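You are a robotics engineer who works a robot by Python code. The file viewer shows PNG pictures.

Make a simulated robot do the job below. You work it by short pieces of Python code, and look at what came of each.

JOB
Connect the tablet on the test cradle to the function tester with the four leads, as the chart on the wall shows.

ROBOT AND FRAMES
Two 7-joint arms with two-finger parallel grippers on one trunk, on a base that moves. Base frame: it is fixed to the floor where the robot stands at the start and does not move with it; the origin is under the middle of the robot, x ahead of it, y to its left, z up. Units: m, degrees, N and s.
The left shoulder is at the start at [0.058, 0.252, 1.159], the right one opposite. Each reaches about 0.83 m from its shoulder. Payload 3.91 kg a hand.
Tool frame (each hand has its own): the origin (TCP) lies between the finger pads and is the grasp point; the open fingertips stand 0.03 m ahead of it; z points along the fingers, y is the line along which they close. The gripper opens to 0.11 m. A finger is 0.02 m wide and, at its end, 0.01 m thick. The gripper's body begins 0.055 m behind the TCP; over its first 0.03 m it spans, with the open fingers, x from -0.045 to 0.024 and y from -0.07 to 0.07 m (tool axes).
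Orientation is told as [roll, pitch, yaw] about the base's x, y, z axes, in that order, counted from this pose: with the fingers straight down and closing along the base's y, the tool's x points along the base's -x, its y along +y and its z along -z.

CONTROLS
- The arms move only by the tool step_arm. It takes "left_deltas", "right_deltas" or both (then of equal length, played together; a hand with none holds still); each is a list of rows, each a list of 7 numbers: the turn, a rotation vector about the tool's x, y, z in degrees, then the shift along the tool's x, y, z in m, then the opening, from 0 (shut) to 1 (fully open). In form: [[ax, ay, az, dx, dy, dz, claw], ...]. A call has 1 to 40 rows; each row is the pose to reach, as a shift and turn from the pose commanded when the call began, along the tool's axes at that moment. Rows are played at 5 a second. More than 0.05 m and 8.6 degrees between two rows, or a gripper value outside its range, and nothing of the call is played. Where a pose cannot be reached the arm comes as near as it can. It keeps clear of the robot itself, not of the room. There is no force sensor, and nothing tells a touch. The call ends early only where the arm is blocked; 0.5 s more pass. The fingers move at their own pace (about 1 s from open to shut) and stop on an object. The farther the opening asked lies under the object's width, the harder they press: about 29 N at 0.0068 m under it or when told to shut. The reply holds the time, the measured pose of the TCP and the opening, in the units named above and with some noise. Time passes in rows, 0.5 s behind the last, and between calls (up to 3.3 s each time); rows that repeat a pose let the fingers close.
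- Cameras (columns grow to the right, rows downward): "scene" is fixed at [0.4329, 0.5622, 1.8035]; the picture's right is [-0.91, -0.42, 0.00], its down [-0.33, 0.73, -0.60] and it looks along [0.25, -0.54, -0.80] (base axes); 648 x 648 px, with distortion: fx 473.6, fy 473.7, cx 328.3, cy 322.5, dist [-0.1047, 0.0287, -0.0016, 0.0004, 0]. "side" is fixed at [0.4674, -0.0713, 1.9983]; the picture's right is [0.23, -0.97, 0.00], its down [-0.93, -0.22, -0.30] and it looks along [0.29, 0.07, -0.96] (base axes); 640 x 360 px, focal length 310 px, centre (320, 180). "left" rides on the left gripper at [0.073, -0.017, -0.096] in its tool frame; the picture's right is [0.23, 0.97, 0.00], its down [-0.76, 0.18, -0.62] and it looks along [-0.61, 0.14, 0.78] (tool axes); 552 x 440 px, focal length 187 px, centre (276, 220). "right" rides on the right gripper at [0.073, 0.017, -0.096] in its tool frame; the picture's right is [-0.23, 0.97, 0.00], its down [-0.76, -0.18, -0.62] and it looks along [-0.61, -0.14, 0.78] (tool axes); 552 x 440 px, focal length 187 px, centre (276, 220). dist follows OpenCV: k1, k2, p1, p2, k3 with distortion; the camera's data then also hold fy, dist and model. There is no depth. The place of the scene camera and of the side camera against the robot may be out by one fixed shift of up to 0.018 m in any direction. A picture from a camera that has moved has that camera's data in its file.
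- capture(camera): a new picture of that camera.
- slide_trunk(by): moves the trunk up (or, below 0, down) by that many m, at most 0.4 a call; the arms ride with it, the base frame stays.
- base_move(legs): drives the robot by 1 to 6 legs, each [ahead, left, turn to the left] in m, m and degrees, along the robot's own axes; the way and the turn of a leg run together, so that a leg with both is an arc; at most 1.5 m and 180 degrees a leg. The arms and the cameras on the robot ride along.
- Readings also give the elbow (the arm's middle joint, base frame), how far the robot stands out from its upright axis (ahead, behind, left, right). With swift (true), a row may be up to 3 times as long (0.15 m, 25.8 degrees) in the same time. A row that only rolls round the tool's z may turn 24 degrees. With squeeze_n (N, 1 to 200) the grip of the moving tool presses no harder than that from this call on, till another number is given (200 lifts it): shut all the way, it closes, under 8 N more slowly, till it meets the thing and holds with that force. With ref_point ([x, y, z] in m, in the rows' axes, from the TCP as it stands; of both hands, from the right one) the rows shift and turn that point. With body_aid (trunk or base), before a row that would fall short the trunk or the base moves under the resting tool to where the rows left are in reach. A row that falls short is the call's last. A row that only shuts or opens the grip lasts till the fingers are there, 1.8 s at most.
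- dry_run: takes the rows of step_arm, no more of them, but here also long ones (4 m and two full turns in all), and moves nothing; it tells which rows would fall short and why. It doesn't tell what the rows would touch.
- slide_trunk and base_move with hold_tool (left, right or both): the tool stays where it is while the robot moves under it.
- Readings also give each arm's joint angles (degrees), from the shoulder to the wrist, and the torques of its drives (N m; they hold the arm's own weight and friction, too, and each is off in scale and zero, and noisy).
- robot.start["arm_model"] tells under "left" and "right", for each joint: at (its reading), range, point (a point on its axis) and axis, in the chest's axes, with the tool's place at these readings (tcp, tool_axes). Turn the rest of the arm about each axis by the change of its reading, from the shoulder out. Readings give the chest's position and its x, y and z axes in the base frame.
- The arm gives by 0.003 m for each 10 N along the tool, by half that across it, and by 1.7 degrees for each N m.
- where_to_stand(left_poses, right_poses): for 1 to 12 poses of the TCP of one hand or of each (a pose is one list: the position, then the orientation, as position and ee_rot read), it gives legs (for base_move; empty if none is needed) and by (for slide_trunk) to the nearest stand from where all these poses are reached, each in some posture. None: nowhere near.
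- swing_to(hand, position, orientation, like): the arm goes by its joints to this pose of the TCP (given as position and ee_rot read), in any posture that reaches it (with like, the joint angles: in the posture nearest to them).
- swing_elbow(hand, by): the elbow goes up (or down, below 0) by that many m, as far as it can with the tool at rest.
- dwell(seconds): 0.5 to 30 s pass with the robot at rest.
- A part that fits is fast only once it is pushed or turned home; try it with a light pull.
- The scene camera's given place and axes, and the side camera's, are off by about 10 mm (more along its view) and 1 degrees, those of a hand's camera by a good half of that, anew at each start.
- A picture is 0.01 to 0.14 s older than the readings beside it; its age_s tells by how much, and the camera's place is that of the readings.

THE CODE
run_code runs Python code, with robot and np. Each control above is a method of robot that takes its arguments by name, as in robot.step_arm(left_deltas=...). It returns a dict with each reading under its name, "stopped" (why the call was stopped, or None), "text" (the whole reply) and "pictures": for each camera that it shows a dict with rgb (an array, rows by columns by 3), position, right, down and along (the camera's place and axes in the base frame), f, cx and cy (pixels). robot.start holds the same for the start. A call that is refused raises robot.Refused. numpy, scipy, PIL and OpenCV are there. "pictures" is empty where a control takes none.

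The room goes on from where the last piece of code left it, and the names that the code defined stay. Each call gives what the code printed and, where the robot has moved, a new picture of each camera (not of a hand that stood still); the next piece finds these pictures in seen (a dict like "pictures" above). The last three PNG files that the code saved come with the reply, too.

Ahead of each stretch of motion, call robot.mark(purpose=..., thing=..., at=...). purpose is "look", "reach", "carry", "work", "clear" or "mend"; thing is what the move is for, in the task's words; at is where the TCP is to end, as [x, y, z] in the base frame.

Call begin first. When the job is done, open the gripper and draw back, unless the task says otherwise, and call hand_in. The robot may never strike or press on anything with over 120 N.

Request:
begin()

```text
The code runs in /workdir/runs/start0.
time: 0.0
left_position: [0.381, 0.2036, 1.1623]
left_ee_rot: [-0.1, -0.1, 0.0]
left_finger_gap: 0.1099
left_joint angles: [131.5, 47.4, -73.4, 118.7, -64.8, 108.9, -102.8]
left_joint torques: [18.61, -1.01, 7.85, -1.85, 0.1, -0.12, -0.11]
left_elbow: [0.2912, 0.4781, 1.2384]
right_position: [0.2732, -0.1186, 1.2006]
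right_ee_rot: [0.0, -0.1, 0.0]
right_finger_gap: 0.1099
right_joint angles: [127.0, 26.1, -52.6, 126.2, -52.6, 115.2, -67.4]
right_joint torques: [12.11, 0.7, 5.59, -3.47, -0.01, 0.0, 0.14]
right_elbow: [0.3536, -0.3764, 1.2413]
trunk travel left (down, up): [-0.421, 0.093]
robot x, y, heading: [0.0021, -0.0015, 0.3]
stands out: [0.432, 0.282, 0.549, 0.452]
chest position: [0.0389, -0.0005, 1.1674]
chest axes: [[0.9096, 0.0, -0.4156], [0.0, 1.0, 0.0], [0.4156, 0.0, 0.9096]]
at 0 s; pictures: scene, right, left, side
```

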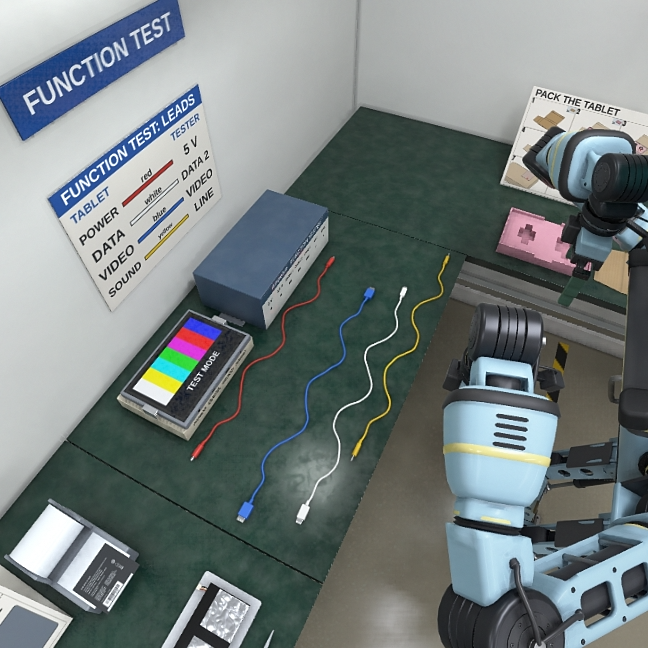

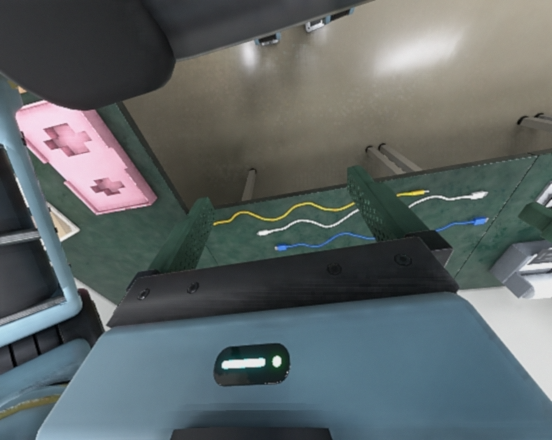

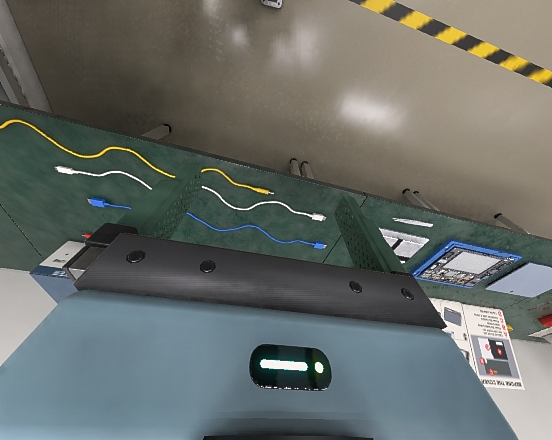

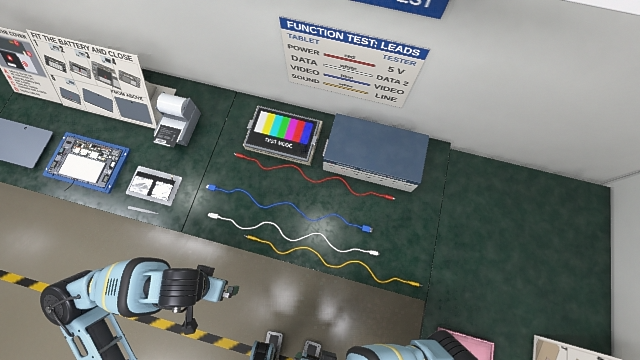

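```python
import cv2, json
from PIL import Image
S=robot.start
print(S.keys())
print({k:v for k,v in S.items() if k not in('pictures','text')})
for k,p in S['pictures'].items():
    print(k,{a:(b if a!='rgb' else b.shape) for a,b in p.items()})
def crop(p,x0,y0,x1,y1,s,name):
    im=p['rgb'] if isinstance(p,dict) else p
    im=Image.fromarray(np.asarray(im).astype(np.uint8)).crop((x0,y0,x1,y1)).resize((int((x1-x0)*s),int((y1-y0)*s)),Image.BICUBIC)
    im.save(name)
P=S['pictures']
crop(P['scene'],100,170,360,460,4,'a.png')
crop(P['side'],190,80,450,300,4,'b.png')
crop(P['scene'],30,70,260,320,4,'c.png')
```

```text
dict_keys(['stopped', 'text', 'time', 'left_position', 'left_ee_rot', 'left_finger_gap', 'left_joint angles', 'left_joint torques', 'left_elbow', 'right_position', 'right_ee_rot', 'right_finger_gap', 'right_joint angles', 'right_joint torques', 'right_elbow', 'trunk travel left (down, up)', 'robot x, y, heading', 'stands out', 'chest position', 'chest axes', 'pictures', 'arm_model'])
{'stopped': None, 'time': 0.0, 'left_position': [0.381, 0.2036, 1.1623], 'left_ee_rot': [-0.1, -0.1, 0.0], 'left_finger_gap': 0.1099, 'left_joint angles': [131.5, 47.4, -73.4, 118.7, -64.8, 108.9, -102.8], 'left_joint torques': [18.61, -1.01, 7.85, -1.85, 0.1, -0.12, -0.11], 'left_elbow': [0.2912, 0.4781, 1.2384], 'right_position': [0.2732, -0.1186, 1.2006], 'right_ee_rot': [0.0, -0.1, 0.0], 'right_finger_gap': 0.1099, 'right_joint angles': [127.0, 26.1, -52.6, 126.2, -52.6, 115.2, -67.4], 'right_joint torques': [12.11, 0.7, 5.59, -3.47, -0.01, 0.0, 0.14], 'right_elbow': [0.3536, -0.3764, 1.2413], 'trunk travel left (down, up)': [-0.421, 0.093], 'robot x, y, heading': [0.0021, -0.0015, 0.3], 'stands out': [0.432, 0.282, 0.549, 0.452], 'chest position': [0.0389, -0.0005, 1.1674],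 'chest axes': [[0.9096, 0.0, -0.4156], [0.0, 1.0, 0.0], [0.4156, 0.0, 0.9096]], 'arm_model': {'left': {'at': [131.46, 47.41, -73.36, 118.65, -64.78, 108.93, -102.76], 'range': [[-66.0, 170.0], [-23.0, 147.0], [-147.0, 147.0], [2.0, 144.0], [-164.0, 164.0], [-115.0, 115.0], [-172.0, 172.0]], 'point': [[0.02, 0.182, 0.0], [0.02, 0.252, 0.0], [0.0706, 0.3255, 0.0447], [0.199, 0.4775, 0.1696], [0.2225, 0.397, 0.2288], [0.2339, 0.2044, 0.3089], [0.2568, 0.2043, 0.2589]], 'axis': [[0.0, -1.0, 0.0], [-0.662, 0.0, 0.7495], [-0.5072, -0.7362, -0.4481], [0.7923, -0.1938, -0.5785], [-0.0543, 0.922, -0.3833], [0.8873, 0.2206, 0.4049], [-0.4156, 0.0019, 0.9096]], 'slides': [False, False, False, False, False, False, False], 'tcp': [0.3129, 0.204, 0.1361], 'tool_axes': [[-0.9096, 0.0002, -0.4156], [0.001, 1.0, -0.0016], [0.4156, -0.0019, -0.9096]]}, 'right': {'at': [127.0, 26.11, -52.61, 126.18, -52.56, 115.16, -67.44], 'range': [[-66.0, 170.0], [-23.0, 147.0], [-147.0, 147.0], [2.0, 144.0], [-164.0, 164.0], [-115.0, 115.0], [-172.0, 172.0]], 'point': [[0.02, -0.182, 0.0], [0.02, -0.252, 0.0], [0.0916, -0.2959, 0.0539], [0.2561, -0.3771, 0.2007], [0.2235, -0.293, 0.2499], [0.1205, -0.1184, 0.3005], [0.1434, -0.1184, 0.2505]], 'axis': [[0.0, -1.0, 0.0], [0.6018, 0.0, -0.7987], [0.7172, -0.4402, 0.5403], [-0.6916, -0.5452, 0.4737], [-0.4929, 0.8357, 0.2423], [-0.8396, -0.3838, -0.3843], [0.4161, 0.0002, -0.9093]], 'slides': [False, False, False, False, False, False, False], 'tcp': [0.1996, -0.1183, 0.1277], 'tool_axes': [[-0.9093, -0.0001, -0.4161], [-0.0002, 1.0, 0.0002], [0.4161, 0.0002, -0.9093]]}}}
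scene {'position': array([0.4329, 0.5622, 1.8035]), 'right': array([-0.9098, -0.4151,  0.    ]), 'down': array([-0.3332,  0.7301, -0.5966]), 'along': array([ 0.2477, -0.5427, -0.8025]), 'f': 473.6, 'cx': 328.3, 'cy': 322.5, 'fy': 473.7, 'dist': array([-0.1047,  0.0287, -0.0016,  0.0004,  0.    ]), 'model': 'radial', 'age_s': 0.046, 'rgb': (648, 648, 3)}
right {'position': array([ 0.202 , -0.1006,  1.2965]), 'right': array([ 2.259e-01,  9.742e-01, -2.000e-04]), 'down': array([ 0.7617, -0.1764,  0.6235]), 'along': array([ 0.6073, -0.141 , -0.7819]), 'f': 186.8, 'cx': 276.0, 'cy': 220.0, 'age_s': 0.024, 'rgb': (440, 552, 3)}
left {'position': array([0.3095, 0.1858, 1.2564]), 'right': array([-0.2266,  0.974 , -0.0021]), 'down': array([0.7619, 0.1786, 0.6226]), 'along': array([ 0.6068,  0.1395, -0.7825]), 'f': 186.8, 'cx': 276.0, 'cy': 220.0, 'age_s': 0.051, 'rgb': (440, 552, 3)}
side {'position': array([ 0.4674, -0.0713,  1.9983]), 'right': array([ 0.2332, -0.9724,  0.    ]), 'down': array([-0.9288, -0.2227, -0.2964]), 'along': array([ 0.2882,  0.0691, -0.9551]), 'f': 310.4, 'cx': 320.0, 'cy': 180.0, 'age_s': 0.051, 'rgb': (360, 640, 3)}
at 0 s; pictures: a.png, b.png, c.png
```

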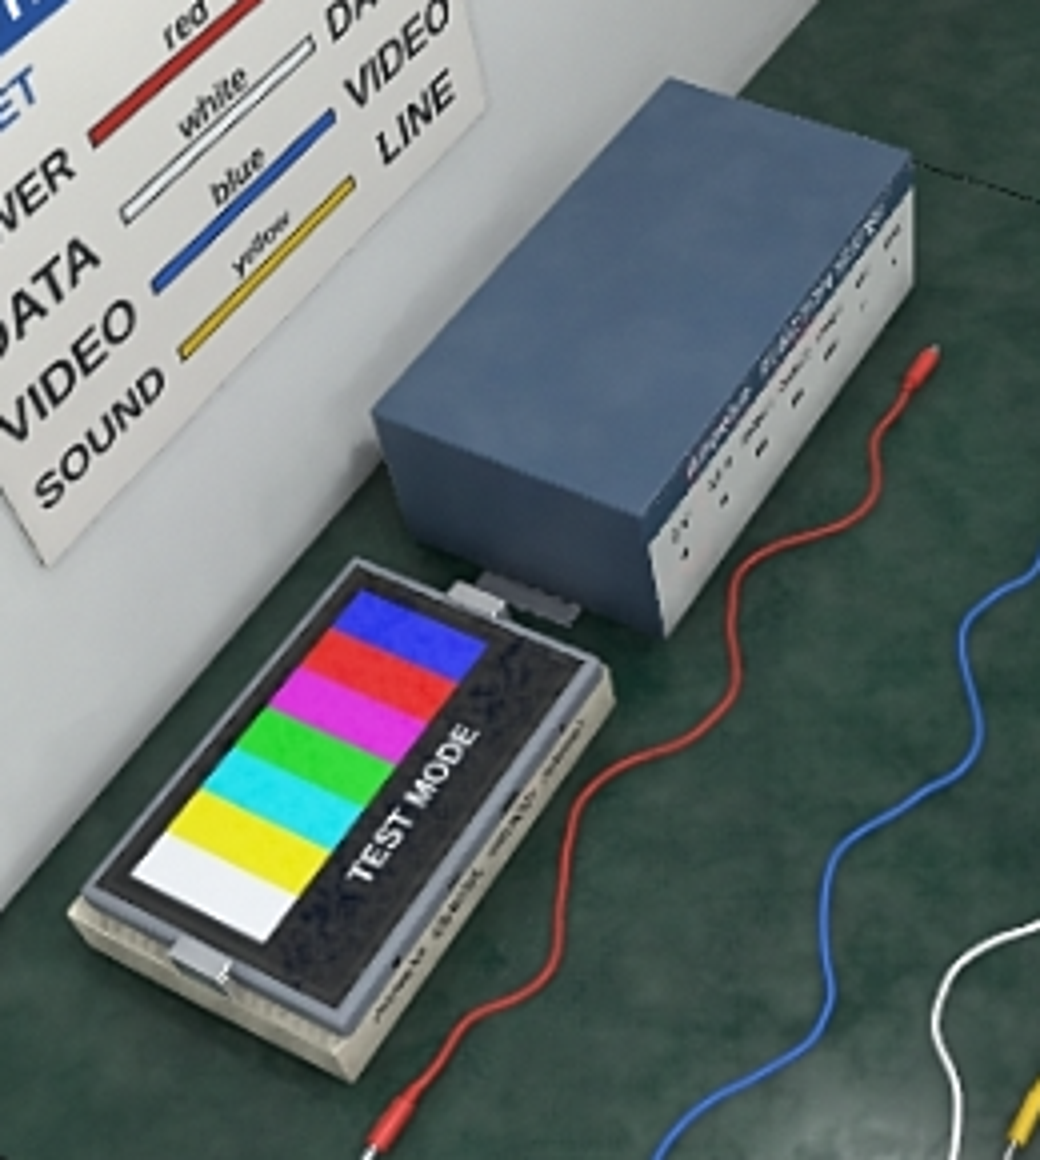

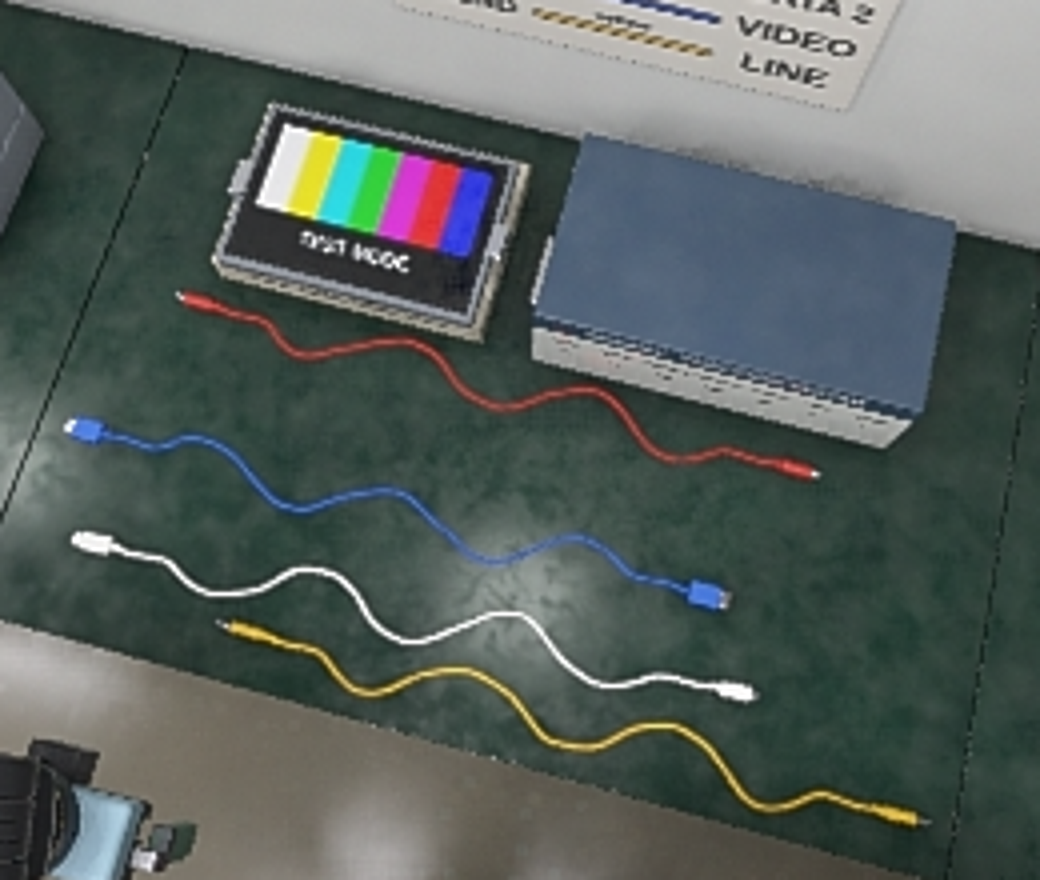

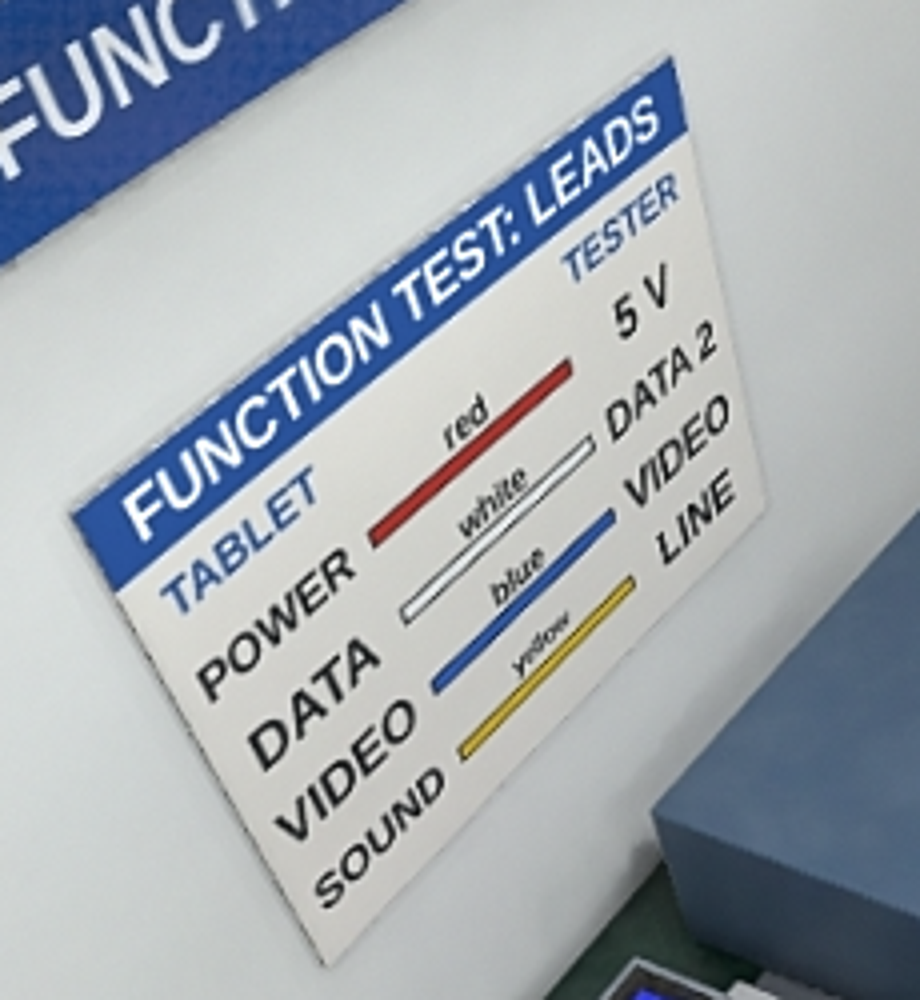

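```python
import time
from scipy.spatial.transform import Rotation as Rot
from scipy.optimize import least_squares
np.set_printoptions(precision=4,suppress=True,linewidth=160)
def ray(p,u,v):
    fx=p['f'];fy=p.get('fy',fx)
    if 'dist' in p and p['dist'] is not None:
        K=np.array([[fx,0,p['cx']],[0,fy,p['cy']],[0,0,1.]])
        x,y=cv2.undistortPoints(np.array([[[u,v]]],float),K,np.array(p['dist'],float))[0,0]
    else: x=(u-p['cx'])/fx;y=(v-p['cy'])/fy
    d=np.array(p['right'])*x+np.array(p['down'])*y+np.array(p['along'])
    return np.array(p['position'],float),d/np.linalg.norm(d)
def proj(p,X):
    X=np.atleast_2d(X)-np.array(p['position'])
    c=np.stack([X@p['right'],X@p['down'],X@p['along']],1)
    x=c[:,0]/c[:,2];y=c[:,1]/c[:,2]
    if 'dist' in p and p['dist'] is not None:
        k1,k2,p1,p2,k3=p['dist'];r2=x*x+y*y;s=1+k1*r2+k2*r2**2+k3*r2**3
        x,y=x*s+2*p1*x*y+p2*(r2+2*x*x),y*s+p1*(r2+2*y*y)+2*p2*x*y
    return np.stack([x*p['f']+p['cx'],y*p.get('fy',p['f'])+p['cy']],1)
def tri(obs):
    A=np.zeros((3,3));b=np.zeros(3);rs=[ray(p,*uv) for p,uv in obs]
    for o,d in rs:
        M=np.eye(3)-np.outer(d,d);A+=M;b+=M@o
    X=np.linalg.solve(A,b)
    return X,[round(float(np.linalg.norm(np.cross(X-o,d))),4) for o,d in rs]
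def onz(p,u,v,z):
    o,d=ray(p,u,v);return o+d*(z-o[2])/d[2]
P0=P
sc,sd=P['scene'],P['side']
a=lambda x,y:(100+x/4-.375,170+y/4-.375)
b=lambda x,y:(190+x/4-.375,80+y/4-.375)
pairs={'tester top FL':(a(645,517),b(534,313)),'tester top FR':(a(910,155),b(922,412)),'tester top BL':(a(374,410),b(585,134)),'tester top BR':(a(671,77),b(955,221)),
'tester bot FL':(a(665,636),b(532,358)),'tester bot FR':(a(913,282),b(885,447)),
'tab FL':(a(345,1030),b(215,260)),'tab FR':(a(598,660),b(481,322)),'tab BL':(a(83,893),b(272,103)),'tab BR':(a(357,560),b(522,163)),
'cradle bot FL':(a(353,1082),b(220,277)),
'redR':(a(922,368),b(796,469)),'redL':(a(392,1120),b(198,300)),
'blueL':((245,511),b(88,431)),'blueR':((370,293),b(708,595)),'whiteL':((303.5,512),b(95,543)),'whiteR':((403.5,292),b(737,691)),'yelL':((357,448),b(248,632)),'yelR':((446,262),b(898,815))}
for k,(u,v) in pairs.items(): print(k,*tri([(sc,u),(sd,v)]))
crop(sc,170,420,390,540,5,'a.png')
crop(sc,310,240,470,330,6,'b.png')
```

```text
tester top FL [0.8533 0.0101 0.9832] [0.0017, 0.0017]
tester top FR [ 0.8443 -0.3323  0.9841] [0.0003, 0.0003]
tester top BL [1.0379 0.0056 0.9834] [0.0008, 0.0008]
tester top BR [ 1.0261 -0.3348  0.9886] [0.0, 0.0]
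tester bot FL [0.8525 0.0107 0.8694] [0.0005, 0.0005]
tester bot FR [ 0.8433 -0.3327  0.87  ] [0.0006, 0.0006]
tab FL [0.8629 0.3226 0.9126] [0.001, 0.001]
tab FR [0.864  0.063  0.9049] [0.0006, 0.0006]
tab BL [1.0366 0.3185 0.9143] [0.0006, 0.0006]
tab BR [1.0319 0.0635 0.911 ] [0.0005, 0.0005]
cradle bot FL [0.8666 0.3316 0.8599] [0.0003, 0.0003]
redR [ 0.8009 -0.254   0.8754] [0.0009, 0.0009]
redL [0.8344 0.3423 0.8669] [0.0017, 0.0017]
blueL [0.6848 0.4072 0.8558] [0.0019, 0.0019]
blueR [ 0.6648 -0.197   0.8737] [0.0031, 0.0031]
whiteL [0.581  0.362  0.8628] [0.0038, 0.0038]
whiteR [ 0.5877 -0.2383  0.871 ] [0.003, 0.003]
yelL [0.5364 0.1994 0.8671] [0.0032, 0.0032]
yelR [ 0.5173 -0.3935  0.8666] [0.0034, 0.0034]
at 0 s; pictures: a.png, b.png
```

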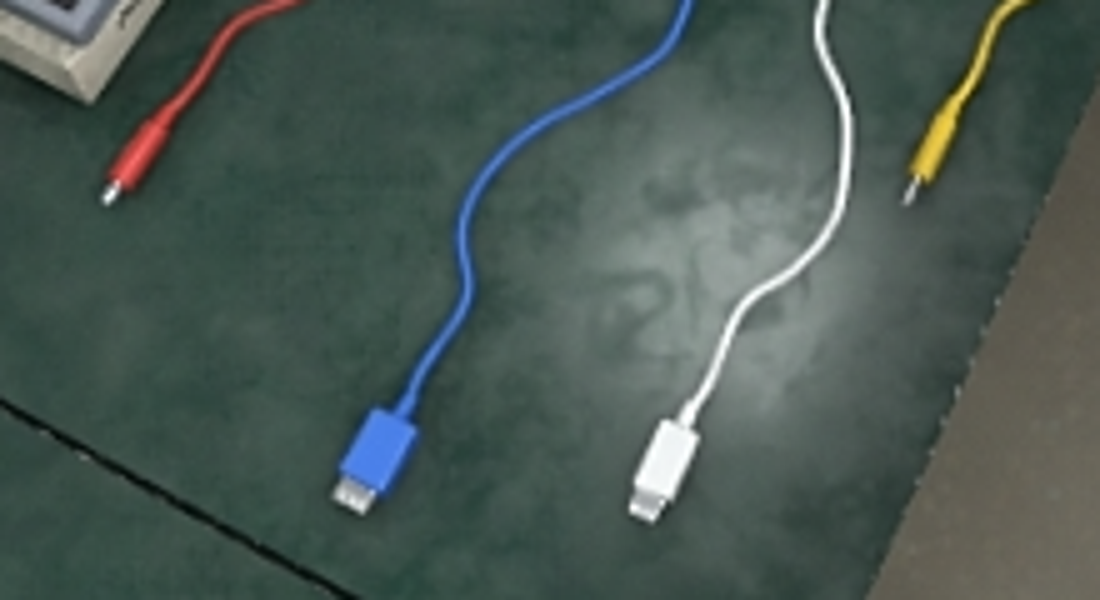

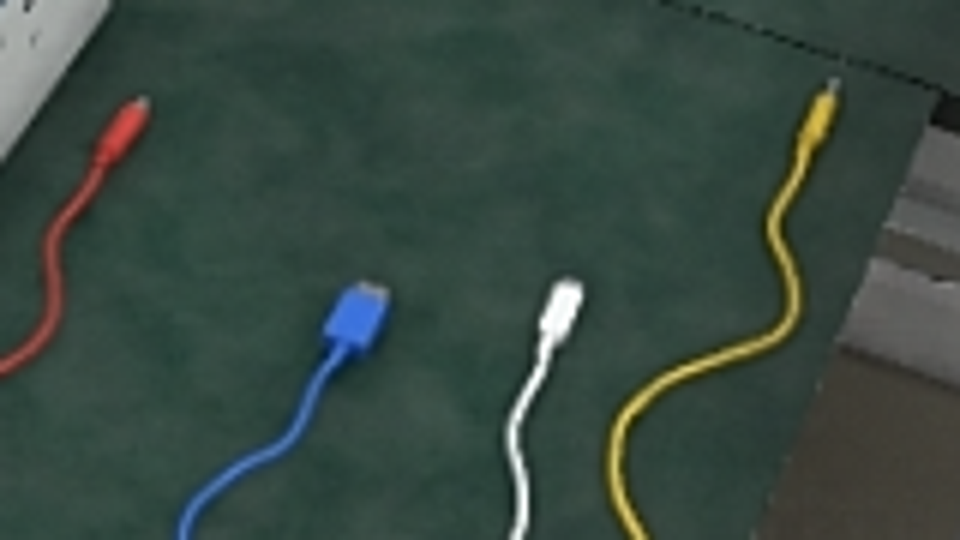

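```python
rs=[robot.capture(camera='scene') for i in range(8)]
print(rs[0]['text'])
for k in ['left_position','left_ee_rot','right_position','right_ee_rot','left_joint angles','left_joint torques','robot x, y, heading','chest position','left_finger_gap']:
    if k in rs[0]:
        A=np.array([r[k] for r in rs]);print(k,A.mean(0),A.std(0))
scm=dict(sc);scm['rgb']=np.mean([r['pictures']['scene']['rgb'].astype(float) for r in rs],0)
rs2=[robot.capture(camera='side') for i in range(8)]
sdm=dict(sd);sdm['rgb']=np.mean([r['pictures']['side']['rgb'].astype(float) for r in rs2],0)
L=[[.834,.342,.89],[.685,.407,.89],[.58,.362,.89],[.536,.2,.89]]
lp=[p+[0,-15,90] for p in L]+[[.83,.28,.93,0,-15,0],[.83,.1,.93,0,-15,0]]
R=[[.8,-.254,.89],[.665,-.197,.89],[.588,-.238,.89],[.517,-.39,.89]]
rp=[p+[0,-15,-90] for p in R]+[[.82,-.02,.94,0,-15,0],[.82,-.3,.94,0,-15,0]]
r=robot.where_to_stand(left_poses=lp,right_poses=rp);print(r['text'])
r=robot.where_to_stand(left_poses=lp+[[.82,-.2,.94,0,-15,0]],right_poses=rp+[[.83,.22,.93,0,-15,0]]);print(r['text'])
# rectified panel views
def rectify(p,O,U,V,w,h,res,interp=cv2.INTER_CUBIC):
    uu,vv=np.meshgrid(np.arange(int(w/res))*res,np.arange(int(h/res))*res)
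    X=np.array(O)+uu.reshape(-1,1)*np.array(U)+vv.reshape(-1,1)*np.array(V)
    q=proj(p,X).astype(np.float32).reshape(uu.shape+(2,))
    return np.clip(cv2.remap(np.asarray(p['rgb'],np.float32),q[...,0],q[...,1],interp),0,255).astype(np.uint8)
U=np.array([-.009,-.3425,0]);U/=np.linalg.norm(U)
i1=rectify(scm,[.8533,.02,1.0],U,[0,0,-1],.37,.15,.0003)
i2=rectify(scm,[.864,.35,.95],[0,-1,0],[0,0,-1],.37,.11,.0003)
Image.fromarray(np.vstack([i1,i2])).save('a.png')
Image.fromarray(rectify(sdm,[1.08,.5,.865],[0,-1,0],[-1,0,0],.95,.65,.0007)).save('b.png')
Image.fromarray(rectify(scm,[1.08,.5,.865],[0,-1,0],[-1,0,0],.95,.65,.0007)).save('c.png')
```

```text
taken
legs: [[0.225, 0.075, 0.0]]
by: -0.1
legs: None
by: None
at 0 s; pictures: scene, side, a.png, b.png, c.png
```

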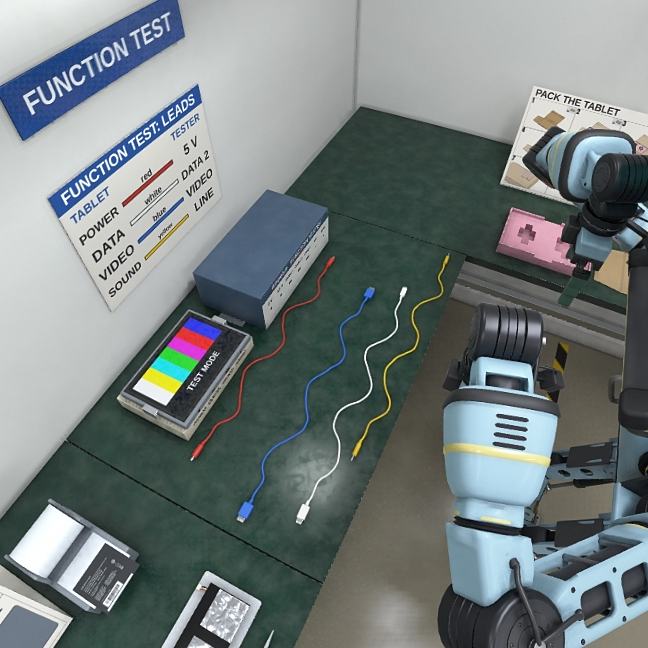

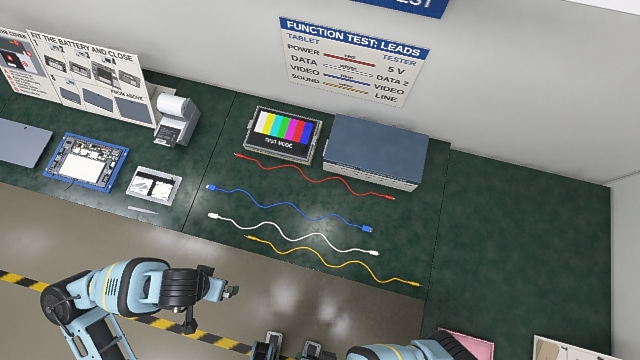

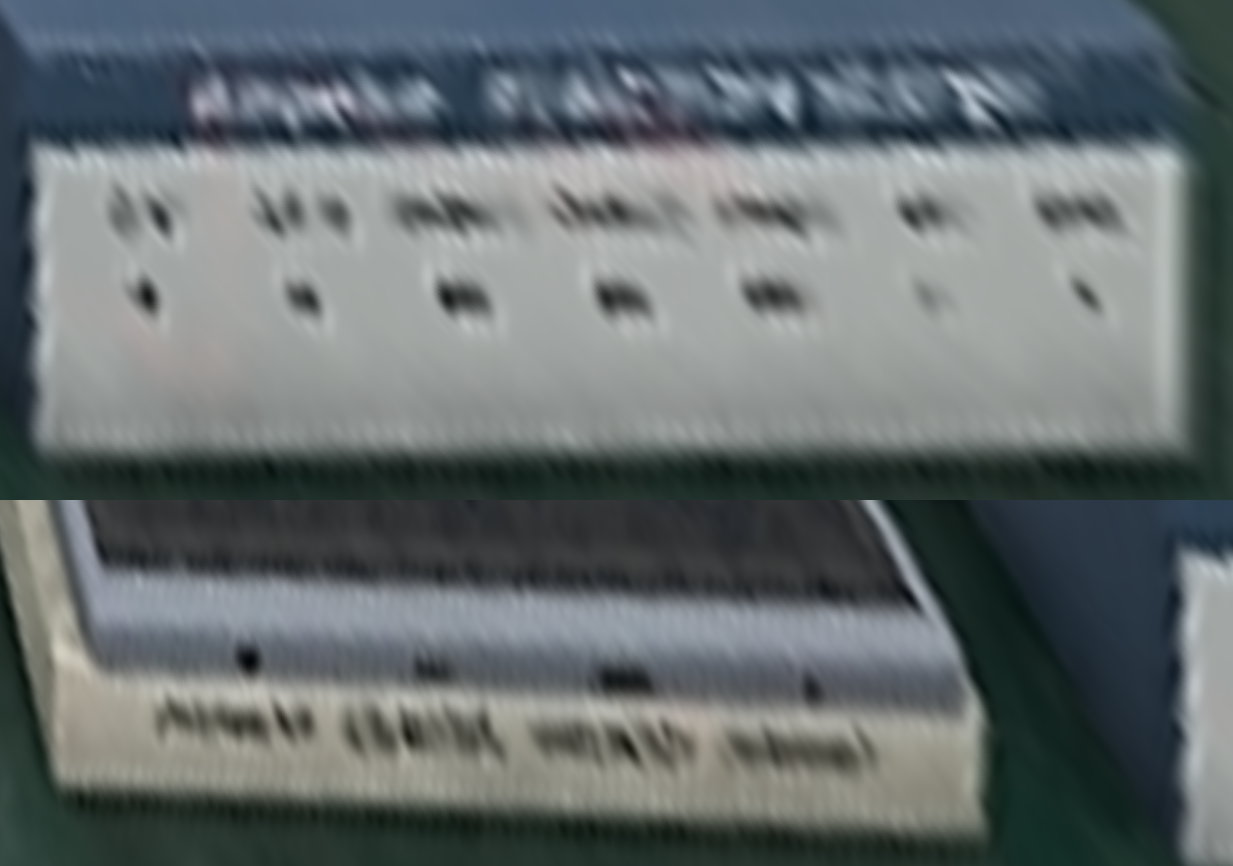

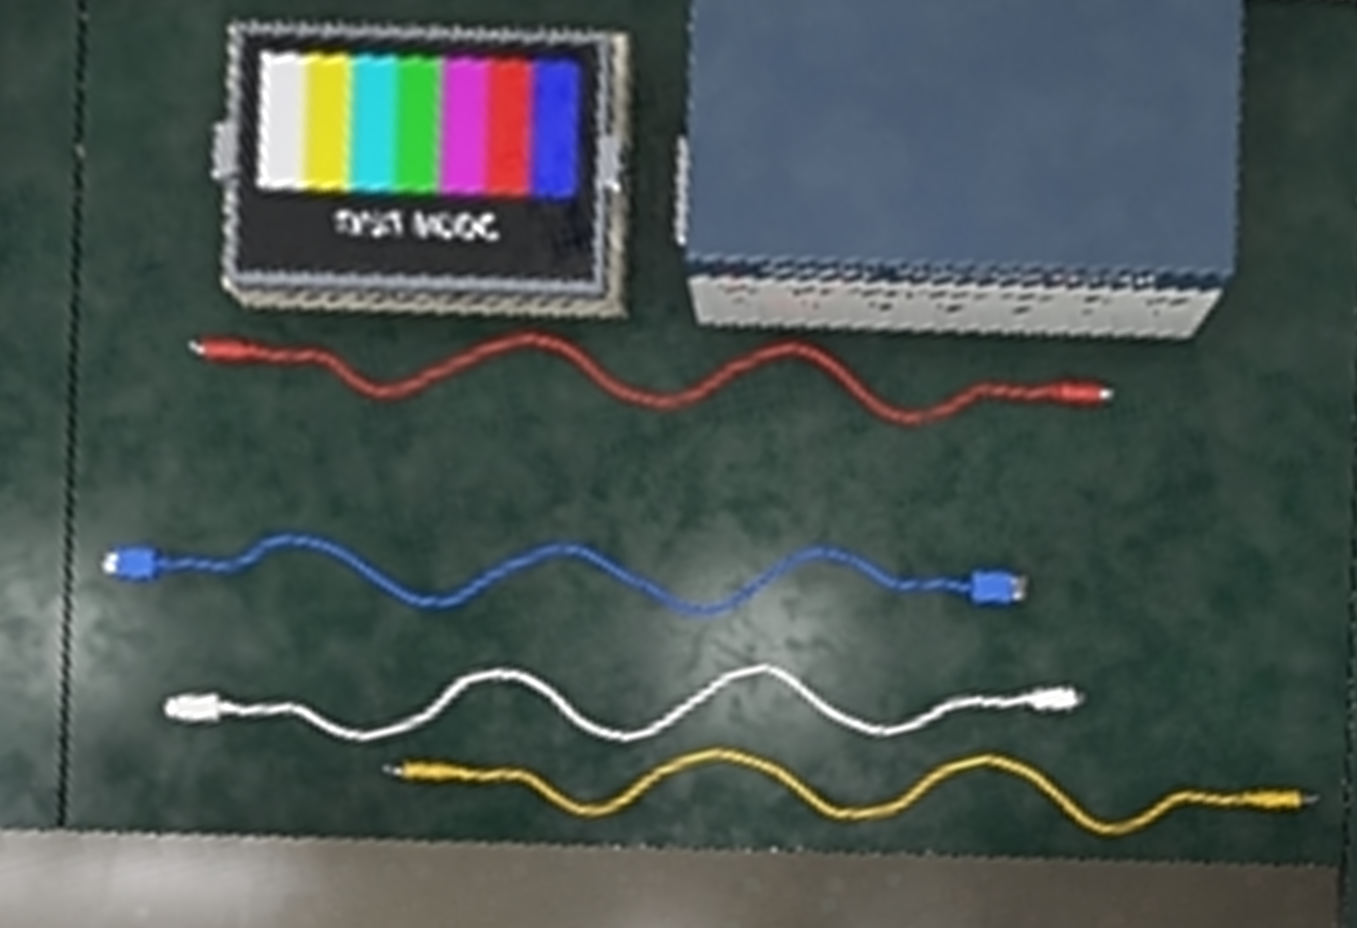

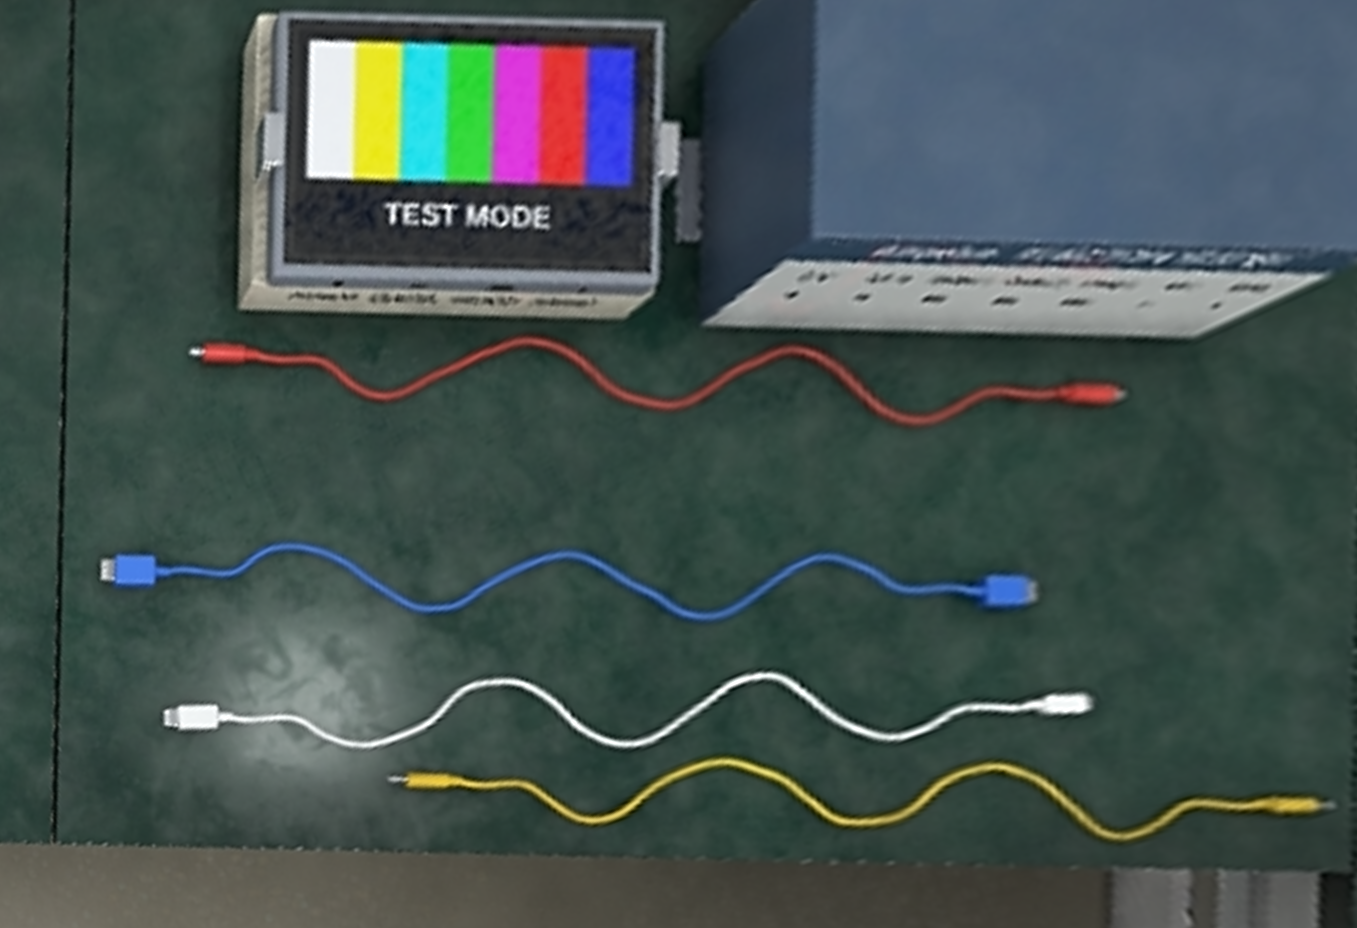

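```python
AM=S['arm_model']
R0=np.diag([-1.,1,-1])
def Rof(rpy): return Rot.from_euler('xyz',rpy,degrees=True).as_matrix()@R0
def rpyof(R): return Rot.from_matrix(R@R0).as_euler('xyz',degrees=True)
def rodr(a,t):
    K=np.array([[0,-a[2],a[1]],[a[2],0,-a[0]],[-a[1],a[0],0]]);return np.eye(3)+np.sin(t)*K+(1-np.cos(t))*K@K
def fk(h,q,cp,cA,full=False):
    m=AM[h];R=np.eye(3);t=np.zeros(3);pts=[];axs=[]
    for i in range(7):
        a=np.array(m['axis'][i]);a/=np.linalg.norm(a);p=np.array(m['point'][i])
        pts.append(R@p+t);axs.append(R@a)
        Ri=rodr(a,np.radians(q[i]-m['at'][i]))
        t=R@(p-Ri@p)+t;R=R@Ri
    C=np.array(cA).T
    pos=C@(R@np.array(m['tcp'])+t)+cp;Rt=C@R@np.array(m['tool_axes']).T
    if full: return pos,Rt,[C@p+cp for p in pts],[C@a for a in axs]
    return pos,Rt
cp0=np.array(S['chest position']);cA0=np.array(S['chest axes'])
print(fk('left',S['left_joint angles'],cp0,cA0),fk('right',S['right_joint angles'],cp0,cA0))
def ik(h,pos,R,q0,cp,cA,it=60):
    q=np.array(q0,float);rg=np.array(AM[h]['range'])
    for k in range(it):
        p,Rt,pts,axs=fk(h,q,cp,cA,True)
        e=np.r_[pos-p,0.3*Rot.from_matrix(R@Rt.T).as_rotvec()]
        if np.linalg.norm(e)<2e-4: break
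        J=np.array([np.r_[np.cross(a,p-o),0.3*a] for o,a in zip(pts,axs)]).T
        free=np.ones(7)
        for _ in range(2):
            Jf=J*free
            dq=np.degrees(Jf.T@np.linalg.solve(Jf@Jf.T+4e-4*np.eye(6),e))
            free=free*~(((q>=rg[:,1]-3.01)&(dq>0))|((q<=rg[:,0]+3.01)&(dq<0)))
        dq*=min(1,15/np.abs(dq).max()) if np.abs(dq).max()>0 else 0
        q=np.clip(q+dq,rg[:,0]+3,rg[:,1]-3)
    return q,np.linalg.norm(e),pts[3]
for bx,by in[(.18,0),(.22,0),(.22,-.05)]:
  for th in[10,20]:
    print('base',bx,by,'tilt',th)
    cp=cp0+[bx,by,0]
    for h,lst in[('left',[p+[90] for p in L]+[[.83,.28,.93,0],[.83,.1,.93,0],[.82,-.167,.94,0],[.588,-.238,.89,-90]]),('right',[p+[-90] for p in R]+[[.82,-.02,.94,0],[.82,-.3,.94,0],[.83,.22,.93,0]])]:
        for p in lst:
            q,e,el=ik(h,np.array(p[:3]),Rof([0,-th,p[3]]),S[h+'_joint angles'],cp,cA0)
            print(h,p,np.round(q).astype(int),round(e,3),el.round(2))
crop(P0['left'],60,140,460,340,3,'a.png')
crop(P0['right'],100,140,500,340,3,'b.png')
crop(scm,520,120,648,320,5,'c.png')
```

```text
0.42 0.53 1.13]
left [0.58, 0.362, 0.89, 90] [ 107   70  -97  123 -106   88  -36] 0.0 [0.38 0.55 1.14]
left [0.536, 0.2, 0.89, 90] [ 109   45 -101  131 -103   91   -3] 0.0 [0.49 0.47 1.13]
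left [0.83, 0.28, 0.93, 0] [ 107   36  -85   69 -101   81 -147] 0.0 [0.52 0.42 1.13]
left [0.83, 0.1, 0.93, 0] [ 109   14  -88   61 -102   81 -132] 0.0 [0.57 0.3  1.13]
left [0.82, -0.167, 0.94, 0] [ 111  -20  -90   34 -101   76 -126] 0.054 [0.54 0.11 1.14]
left [0.588, -0.238, 0.89, -90] [ 112  -20 -103   73  -95   67 -169] 0.046 [0.54 0.11 1.18]
right [0.8, -0.254, 0.89, -90] [ 101   28  -79   66 -111   95  -53] 0.0 [ 0.54 -0.38  1.09]
right [0.665, -0.197, 0.89, -90] [  98   37  -82  103 -108  100  -25] 0.0 [ 0.51 -0.43  1.08]
right [0.588, -0.238, 0.89, -90] [  95   50  -83  122 -108   99  -19] 0.0 [ 0.46 -0.49  1.08]
right [0.517, -0.39, 0.89, -90] [  85   82  -76  133 -110   90  -38] 0.0 [ 0.31 -0.58  1.13]
right [0.82, -0.02, 0.94, 0] [ 106    2  -79   54 -111   87 -130] 0.0 [ 0.57 -0.24  1.11]
right [0.82, -0.3, 0.94, 0] [ 101   38  -72   72 -109   87 -149] 0.0 [ 0.51 -0.44  1.1 ]
right [0.83, 0.22, 0.93, 0] [ 113  -20 -100   37  -93   70 -120] 0.097 [ 0.54 -0.11  1.13]
base 0.18 0 tilt 20
left [0.834, 0.342, 0.89, 90] [ 108   27  -94   51 -108   89  -64] 0.0 [0.55 0.37 1.12]
left [0.685, 0.407, 0.89, 90] [ 108   58  -96   98 -110   92  -48] 0.0 [0.44 0.52 1.13]
left [0.58, 0.362, 0.89, 90] [ 108   65  -99  123 -111   96  -30] 0.0 [0.4  0.54 1.13]
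left [0.536, 0.2, 0.89, 90] [ 110   39 -104  128 -102   99    1] 0.0 [0.51 0.44 1.13]
left [0.83, 0.28, 0.93, 0] [ 106   41  -85   79 -109   73 -140] 0.0 [0.51 0.45 1.12]
left [0.83, 0.1, 0.93, 0] [ 109   19  -89   73 -112   76 -124] 0.0 [0.56 0.33 1.13]
left [0.82, -0.167, 0.94, 0] [ 110  -20  -90   37 -112   73 -120] 0.037 [0.54 0.11 1.13]
left [0.588, -0.238, 0.89, -90] [ 110  -13 -101   79 -100   58 -169] 0.046 [0.55 0.13 1.18]
right [0.8, -0.254, 0.89, -90] [ 103   24  -86   64 -114   98  -50] 0.0 [ 0.55 -0.36  1.1 ]
right [0.665, -0.197, 0.89, -90] [ 101   33  -88  101 -110  106  -22] 0.0 [ 0.53 -0.41  1.09]
right [0.588, -0.238, 0.89, -90] [  99   44  -89  120 -109  107  -14] 0.0 [ 0.49 -0.46  1.09]
right [0.517, -0.39, 0.89, -90] [  90   77  -83  135 -116   99  -31] 0.0 [ 0.34 -0.57  1.12]
right [0.82, -0.02, 0.94, 0] [ 105    7  -80   66 -120   83 -122] 0.0 [ 0.57 -0.26  1.11]
right [0.82, -0.3, 0.94, 0] [  98   43  -71   82 -115   80 -143] 0.0 [ 0.49 -0.46  1.09]
right [0.83, 0.22, 0.93, 0] [ 112  -20 -100   40 -104   67 -114] 0.083 [ 0.54 -0.11  1.12]
base 0.22 0 tilt 10
left [0.834, 0.342, 0.89, 90] [ 107   38  -92   67 -101   87  -59] 0.0 [0.56 0.43 1.12]
left [0.685, 0.407, 0.89, 90] [ 107   67  -95  106 -104   86  -49] 0.0 [0.43 0.55 1.14]
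left [0.58, 0.362, 0.89, 90] [ 107   75  -98  131 -107   88  -33] 0.0 [0.39 0.57 1.14]
left [0.536, 0.2, 0.89, 90] [ 109   46 -102  138 -105   92    4] 0.0 [0.53 0.47 1.13]
left [0.83, 0.28, 0.93, 0] [ 107   42  -85   82 -102   81 -140] 0.0 [0.54 0.45 1.13]
left [0.83, 0.1, 0.93, 0] [ 109   20  -89   76 -103   83 -124] 0.0 [0.6  0.34 1.13]
left [0.82, -0.167, 0.94, 0] [ 111  -20  -90   38 -102   80 -121] 0.032 [0.58 0.11 1.14]
left [0.588, -0.238, 0.89, -90] [ 112  -20 -102   77  -94   67 -169] 0.022 [0.58 0.11 1.14]
right [0.8, -0.254, 0.89, -90] [  99   34  -79   80 -110   97  -46] 0.0 [ 0.56 -0.41  1.09]
right [0.665, -0.197, 0.89, -90] [  98   40  -84  112 -107  100  -19] 0.0 [ 0.54 -0.45  1.08]
right [0.588, -0.238, 0.89, -90] [  95   52  -85  130 -108   99  -13] 0.0 [ 0.49 -0.5   1.09]
right [0.517, -0.39, 0.89, -90] [  84   88  -78  140 -111   87  -35] 0.0 [ 0.32 -0.58  1.14]
right [0.82, -0.02, 0.94, 0] [ 104    8  -79   69 -112   90 -121] 0.0 [ 0.61 -0.27  1.1 ]
right [0.82, -0.3, 0.94, 0] [  98   44  -70   85 -108   89 -142] 0.0 [ 0.53 -0.46  1.1 ]
right [0.83, 0.22, 0.93, 0] [ 113  -20 -100   41  -94   72 -116] 0.078 [ 0.58 -0.11  1.12]
base 0.22 0 tilt 20
left [0.834, 0.342, 0.89, 90] [ 108   35  -95   68 -108   91  -55] 0.0 [0.56 0.42 1.12]
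left [0.685, 0.407, 0.89, 90] [ 108   63  -97  107 -111   93  -44] 0.0 [0.45 0.53 1.13]
left [0.58, 0.362, 0.89, 90] [ 107   69 -101  131 -112   97  -26] 0.0 [0.42 0.55 1.14]
left [0.536, 0.2, 0.89, 90] [ 110   39 -105  136 -103  100    9] 0.0 [0.55 0.44 1.13]
left [0.83, 0.28, 0.93, 0] [ 105   47  -85   91 -111   74 -133] 0.0 [0.52 0.47 1.12]
left [0.83, 0.1, 0.93, 0] [ 109   23  -90   85 -113   78 -116] 0.0 [0.59 0.36 1.13]
left [0.82, -0.167, 0.94, 0] [ 110  -20  -90   43 -113   77 -115] 0.017 [0.58 0.11 1.13]
left [0.588, -0.238, 0.89, -90] [ 117  -17 -108   81  -90   52 -169] 0.011 [0.59 0.12 1.16]
right [0.8, -0.254, 0.89, -90] [ 102   31  -86   78 -114  101  -43] 0.0 [ 0.57 -0.4   1.1 ]
right [0.665, -0.197, 0.89, -90] [ 101   35  -89  110 -108  106  -16] 0.0 [ 0.56 -0.42  1.09]
right [0.588, -0.238, 0.89, -90] [  99   46  -91  128 -109  107   -8] 0.0 [ 0.52 -0.47  1.09]
right [0.517, -0.39, 0.89, -90] [  90   81  -85  141 -117   98  -29] 0.004 [ 0.35 -0.58  1.13]
right [0.82, -0.02, 0.94, 0] [ 103   11  -81   79 -120   86 -114] 0.0 [ 0.6  -0.29  1.1 ]
right [0.82, -0.3, 0.94, 0] [  95   49  -70   94 -116   82 -138] 0.0 [ 0.51 -0.48  1.09]
right [0.83, 0.22, 0.93, 0] [ 112  -20  -99   45 -105   70 -110] 0.066 [ 0.58 -0.11  1.11]
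base 0.22 -0.05 tilt 10
left [0.834, 0.342, 0.89, 90] [ 107   42  -91   65 -102   86  -66] 0.0 [0.54 0.4  1.12]
left [0.685, 0.407, 0.89, 90] [ 107   71  -94  102 -104   84  -57] 0.0 [0.41 0.51 1.14]
left [0.58, 0.362, 0.89, 90] [ 106   82  -97  127 -107   86  -42] 0.0 [0.35 0.53 1.14]
left [0.536, 0.2, 0.89, 90] [ 107   57 -101  141 -107   92   -5] 0.0 [0.48 0.47 1.13]
left [0.83, 0.28, 0.93, 0] [ 106   47  -84   81 -101   81 -146] 0.0 [0.52 0.42 1.13]
left [0.83, 0.1, 0.93, 0] [ 108   27  -88   79 -103   83 -127] 0.0 [0.59 0.33 1.13]
left [0.82, -0.167, 0.94, 0] [ 112  -20  -92   34  -99   81 -126] 0.0 [0.58 0.06 1.14]
left [0.588, -0.238, 0.89, -90] [ 116  -14 -106   86  -90   64 -169] 0.01 [0.59 0.09 1.16]
right [0.8, -0.254, 0.89, -90] [ 100   28  -80   78 -110   97  -42] 0.0 [ 0.58 -0.43  1.09]
right [0.665, -0.197, 0.89, -90] [ 100   32  -86  109 -106  100  -14] 0.0 [ 0.56 -0.46  1.08]
right [0.588, -0.238, 0.89, -90] [  98   43  -88  128 -106  100   -5] 0.0 [ 0.53 -0.51  1.09]
right [0.517, -0.39, 0.89, -90] [  87   77  -80  141 -111   93  -26] 0.01 [ 0.37 -0.62  1.12]
right [0.82, -0.02, 0.94, 0] [ 106   -1  -80   60 -111   89 -121] 0.0 [ 0.61 -0.27  1.11]
right [0.82, -0.3, 0.94, 0] [  99   39  -71   86 -110   90 -137] 0.0 [ 0.55 -0.49  1.09]
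right [0.83, 0.22, 0.93, 0] [ 114  -20 -102   46  -93   68 -111] 0.114 [ 0.58 -0.16  1.12]
base 0.22 -0.05 tilt 20
left [0.834, 0.342, 0.89, 90] [ 107   39  -94   66 -109   90  -61] 0.0 [0.55 0.39 1.12]
left [0.685, 0.407, 0.89, 90] [ 107   68  -96  104 -112   90  -51] 0.0 [0.43 0.5  1.14]
left [0.58, 0.362, 0.89, 90] [ 107   77 -100  129 -114   94  -36] 0.0 [0.38 0.52 1.14]
left [0.536, 0.2, 0.89, 90] [ 109   50 -105  139 -107  101    1] 0.0 [0.51 0.44 1.13]
left [0.83, 0.28, 0.93, 0] [ 105   52  -84   90 -109   72 -140] 0.0 [0.5  0.44 1.12]
left [0.83, 0.1, 0.93, 0] [ 108   30  -89   88 -113   77 -120] 0.0 [0.58 0.34 1.12]
left [0.82, -0.167, 0.94, 0] [ 112  -13  -94   50 -108   77 -113] 0.0 [0.59 0.1  1.14]
left [0.588, -0.238, 0.89, -90] [ 119  -10 -110   90  -90   50 -169] 0.002 [0.6  0.12 1.17]
right [0.8, -0.254, 0.89, -90] [ 103   24  -87   76 -113  102  -39] 0.0 [ 0.59 -0.41  1.1 ]
right [0.665, -0.197, 0.89, -90] [ 103   27  -91  106 -106  106  -11] 0.0 [ 0.58 -0.43  1.09]
right [0.588, -0.238, 0.89, -90] [ 102   37  -94  125 -105  107   -1] 0.0 [ 0.55 -0.48  1.09]
right [0.517, -0.39, 0.89, -90] [  91   70  -86  141 -115  104  -19] 0.012 [ 0.41 -0.61  1.1 ]
right [0.82, -0.02, 0.94, 0] [ 105    3  -82   71 -120   85 -113] 0.0 [ 0.61 -0.29  1.11]
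right [0.82, -0.3, 0.94, 0] [  97   43  -71   94 -118   84 -132] 0.0 [ 0.53 -0.51  1.09]
right [0.83, 0.22, 0.93, 0] [ 114  -20 -102   49 -103   66 -105] 0.104 [ 0.58 -0.16  1.11]
at 0 s; pictures: a.png, b.png, c.png
```

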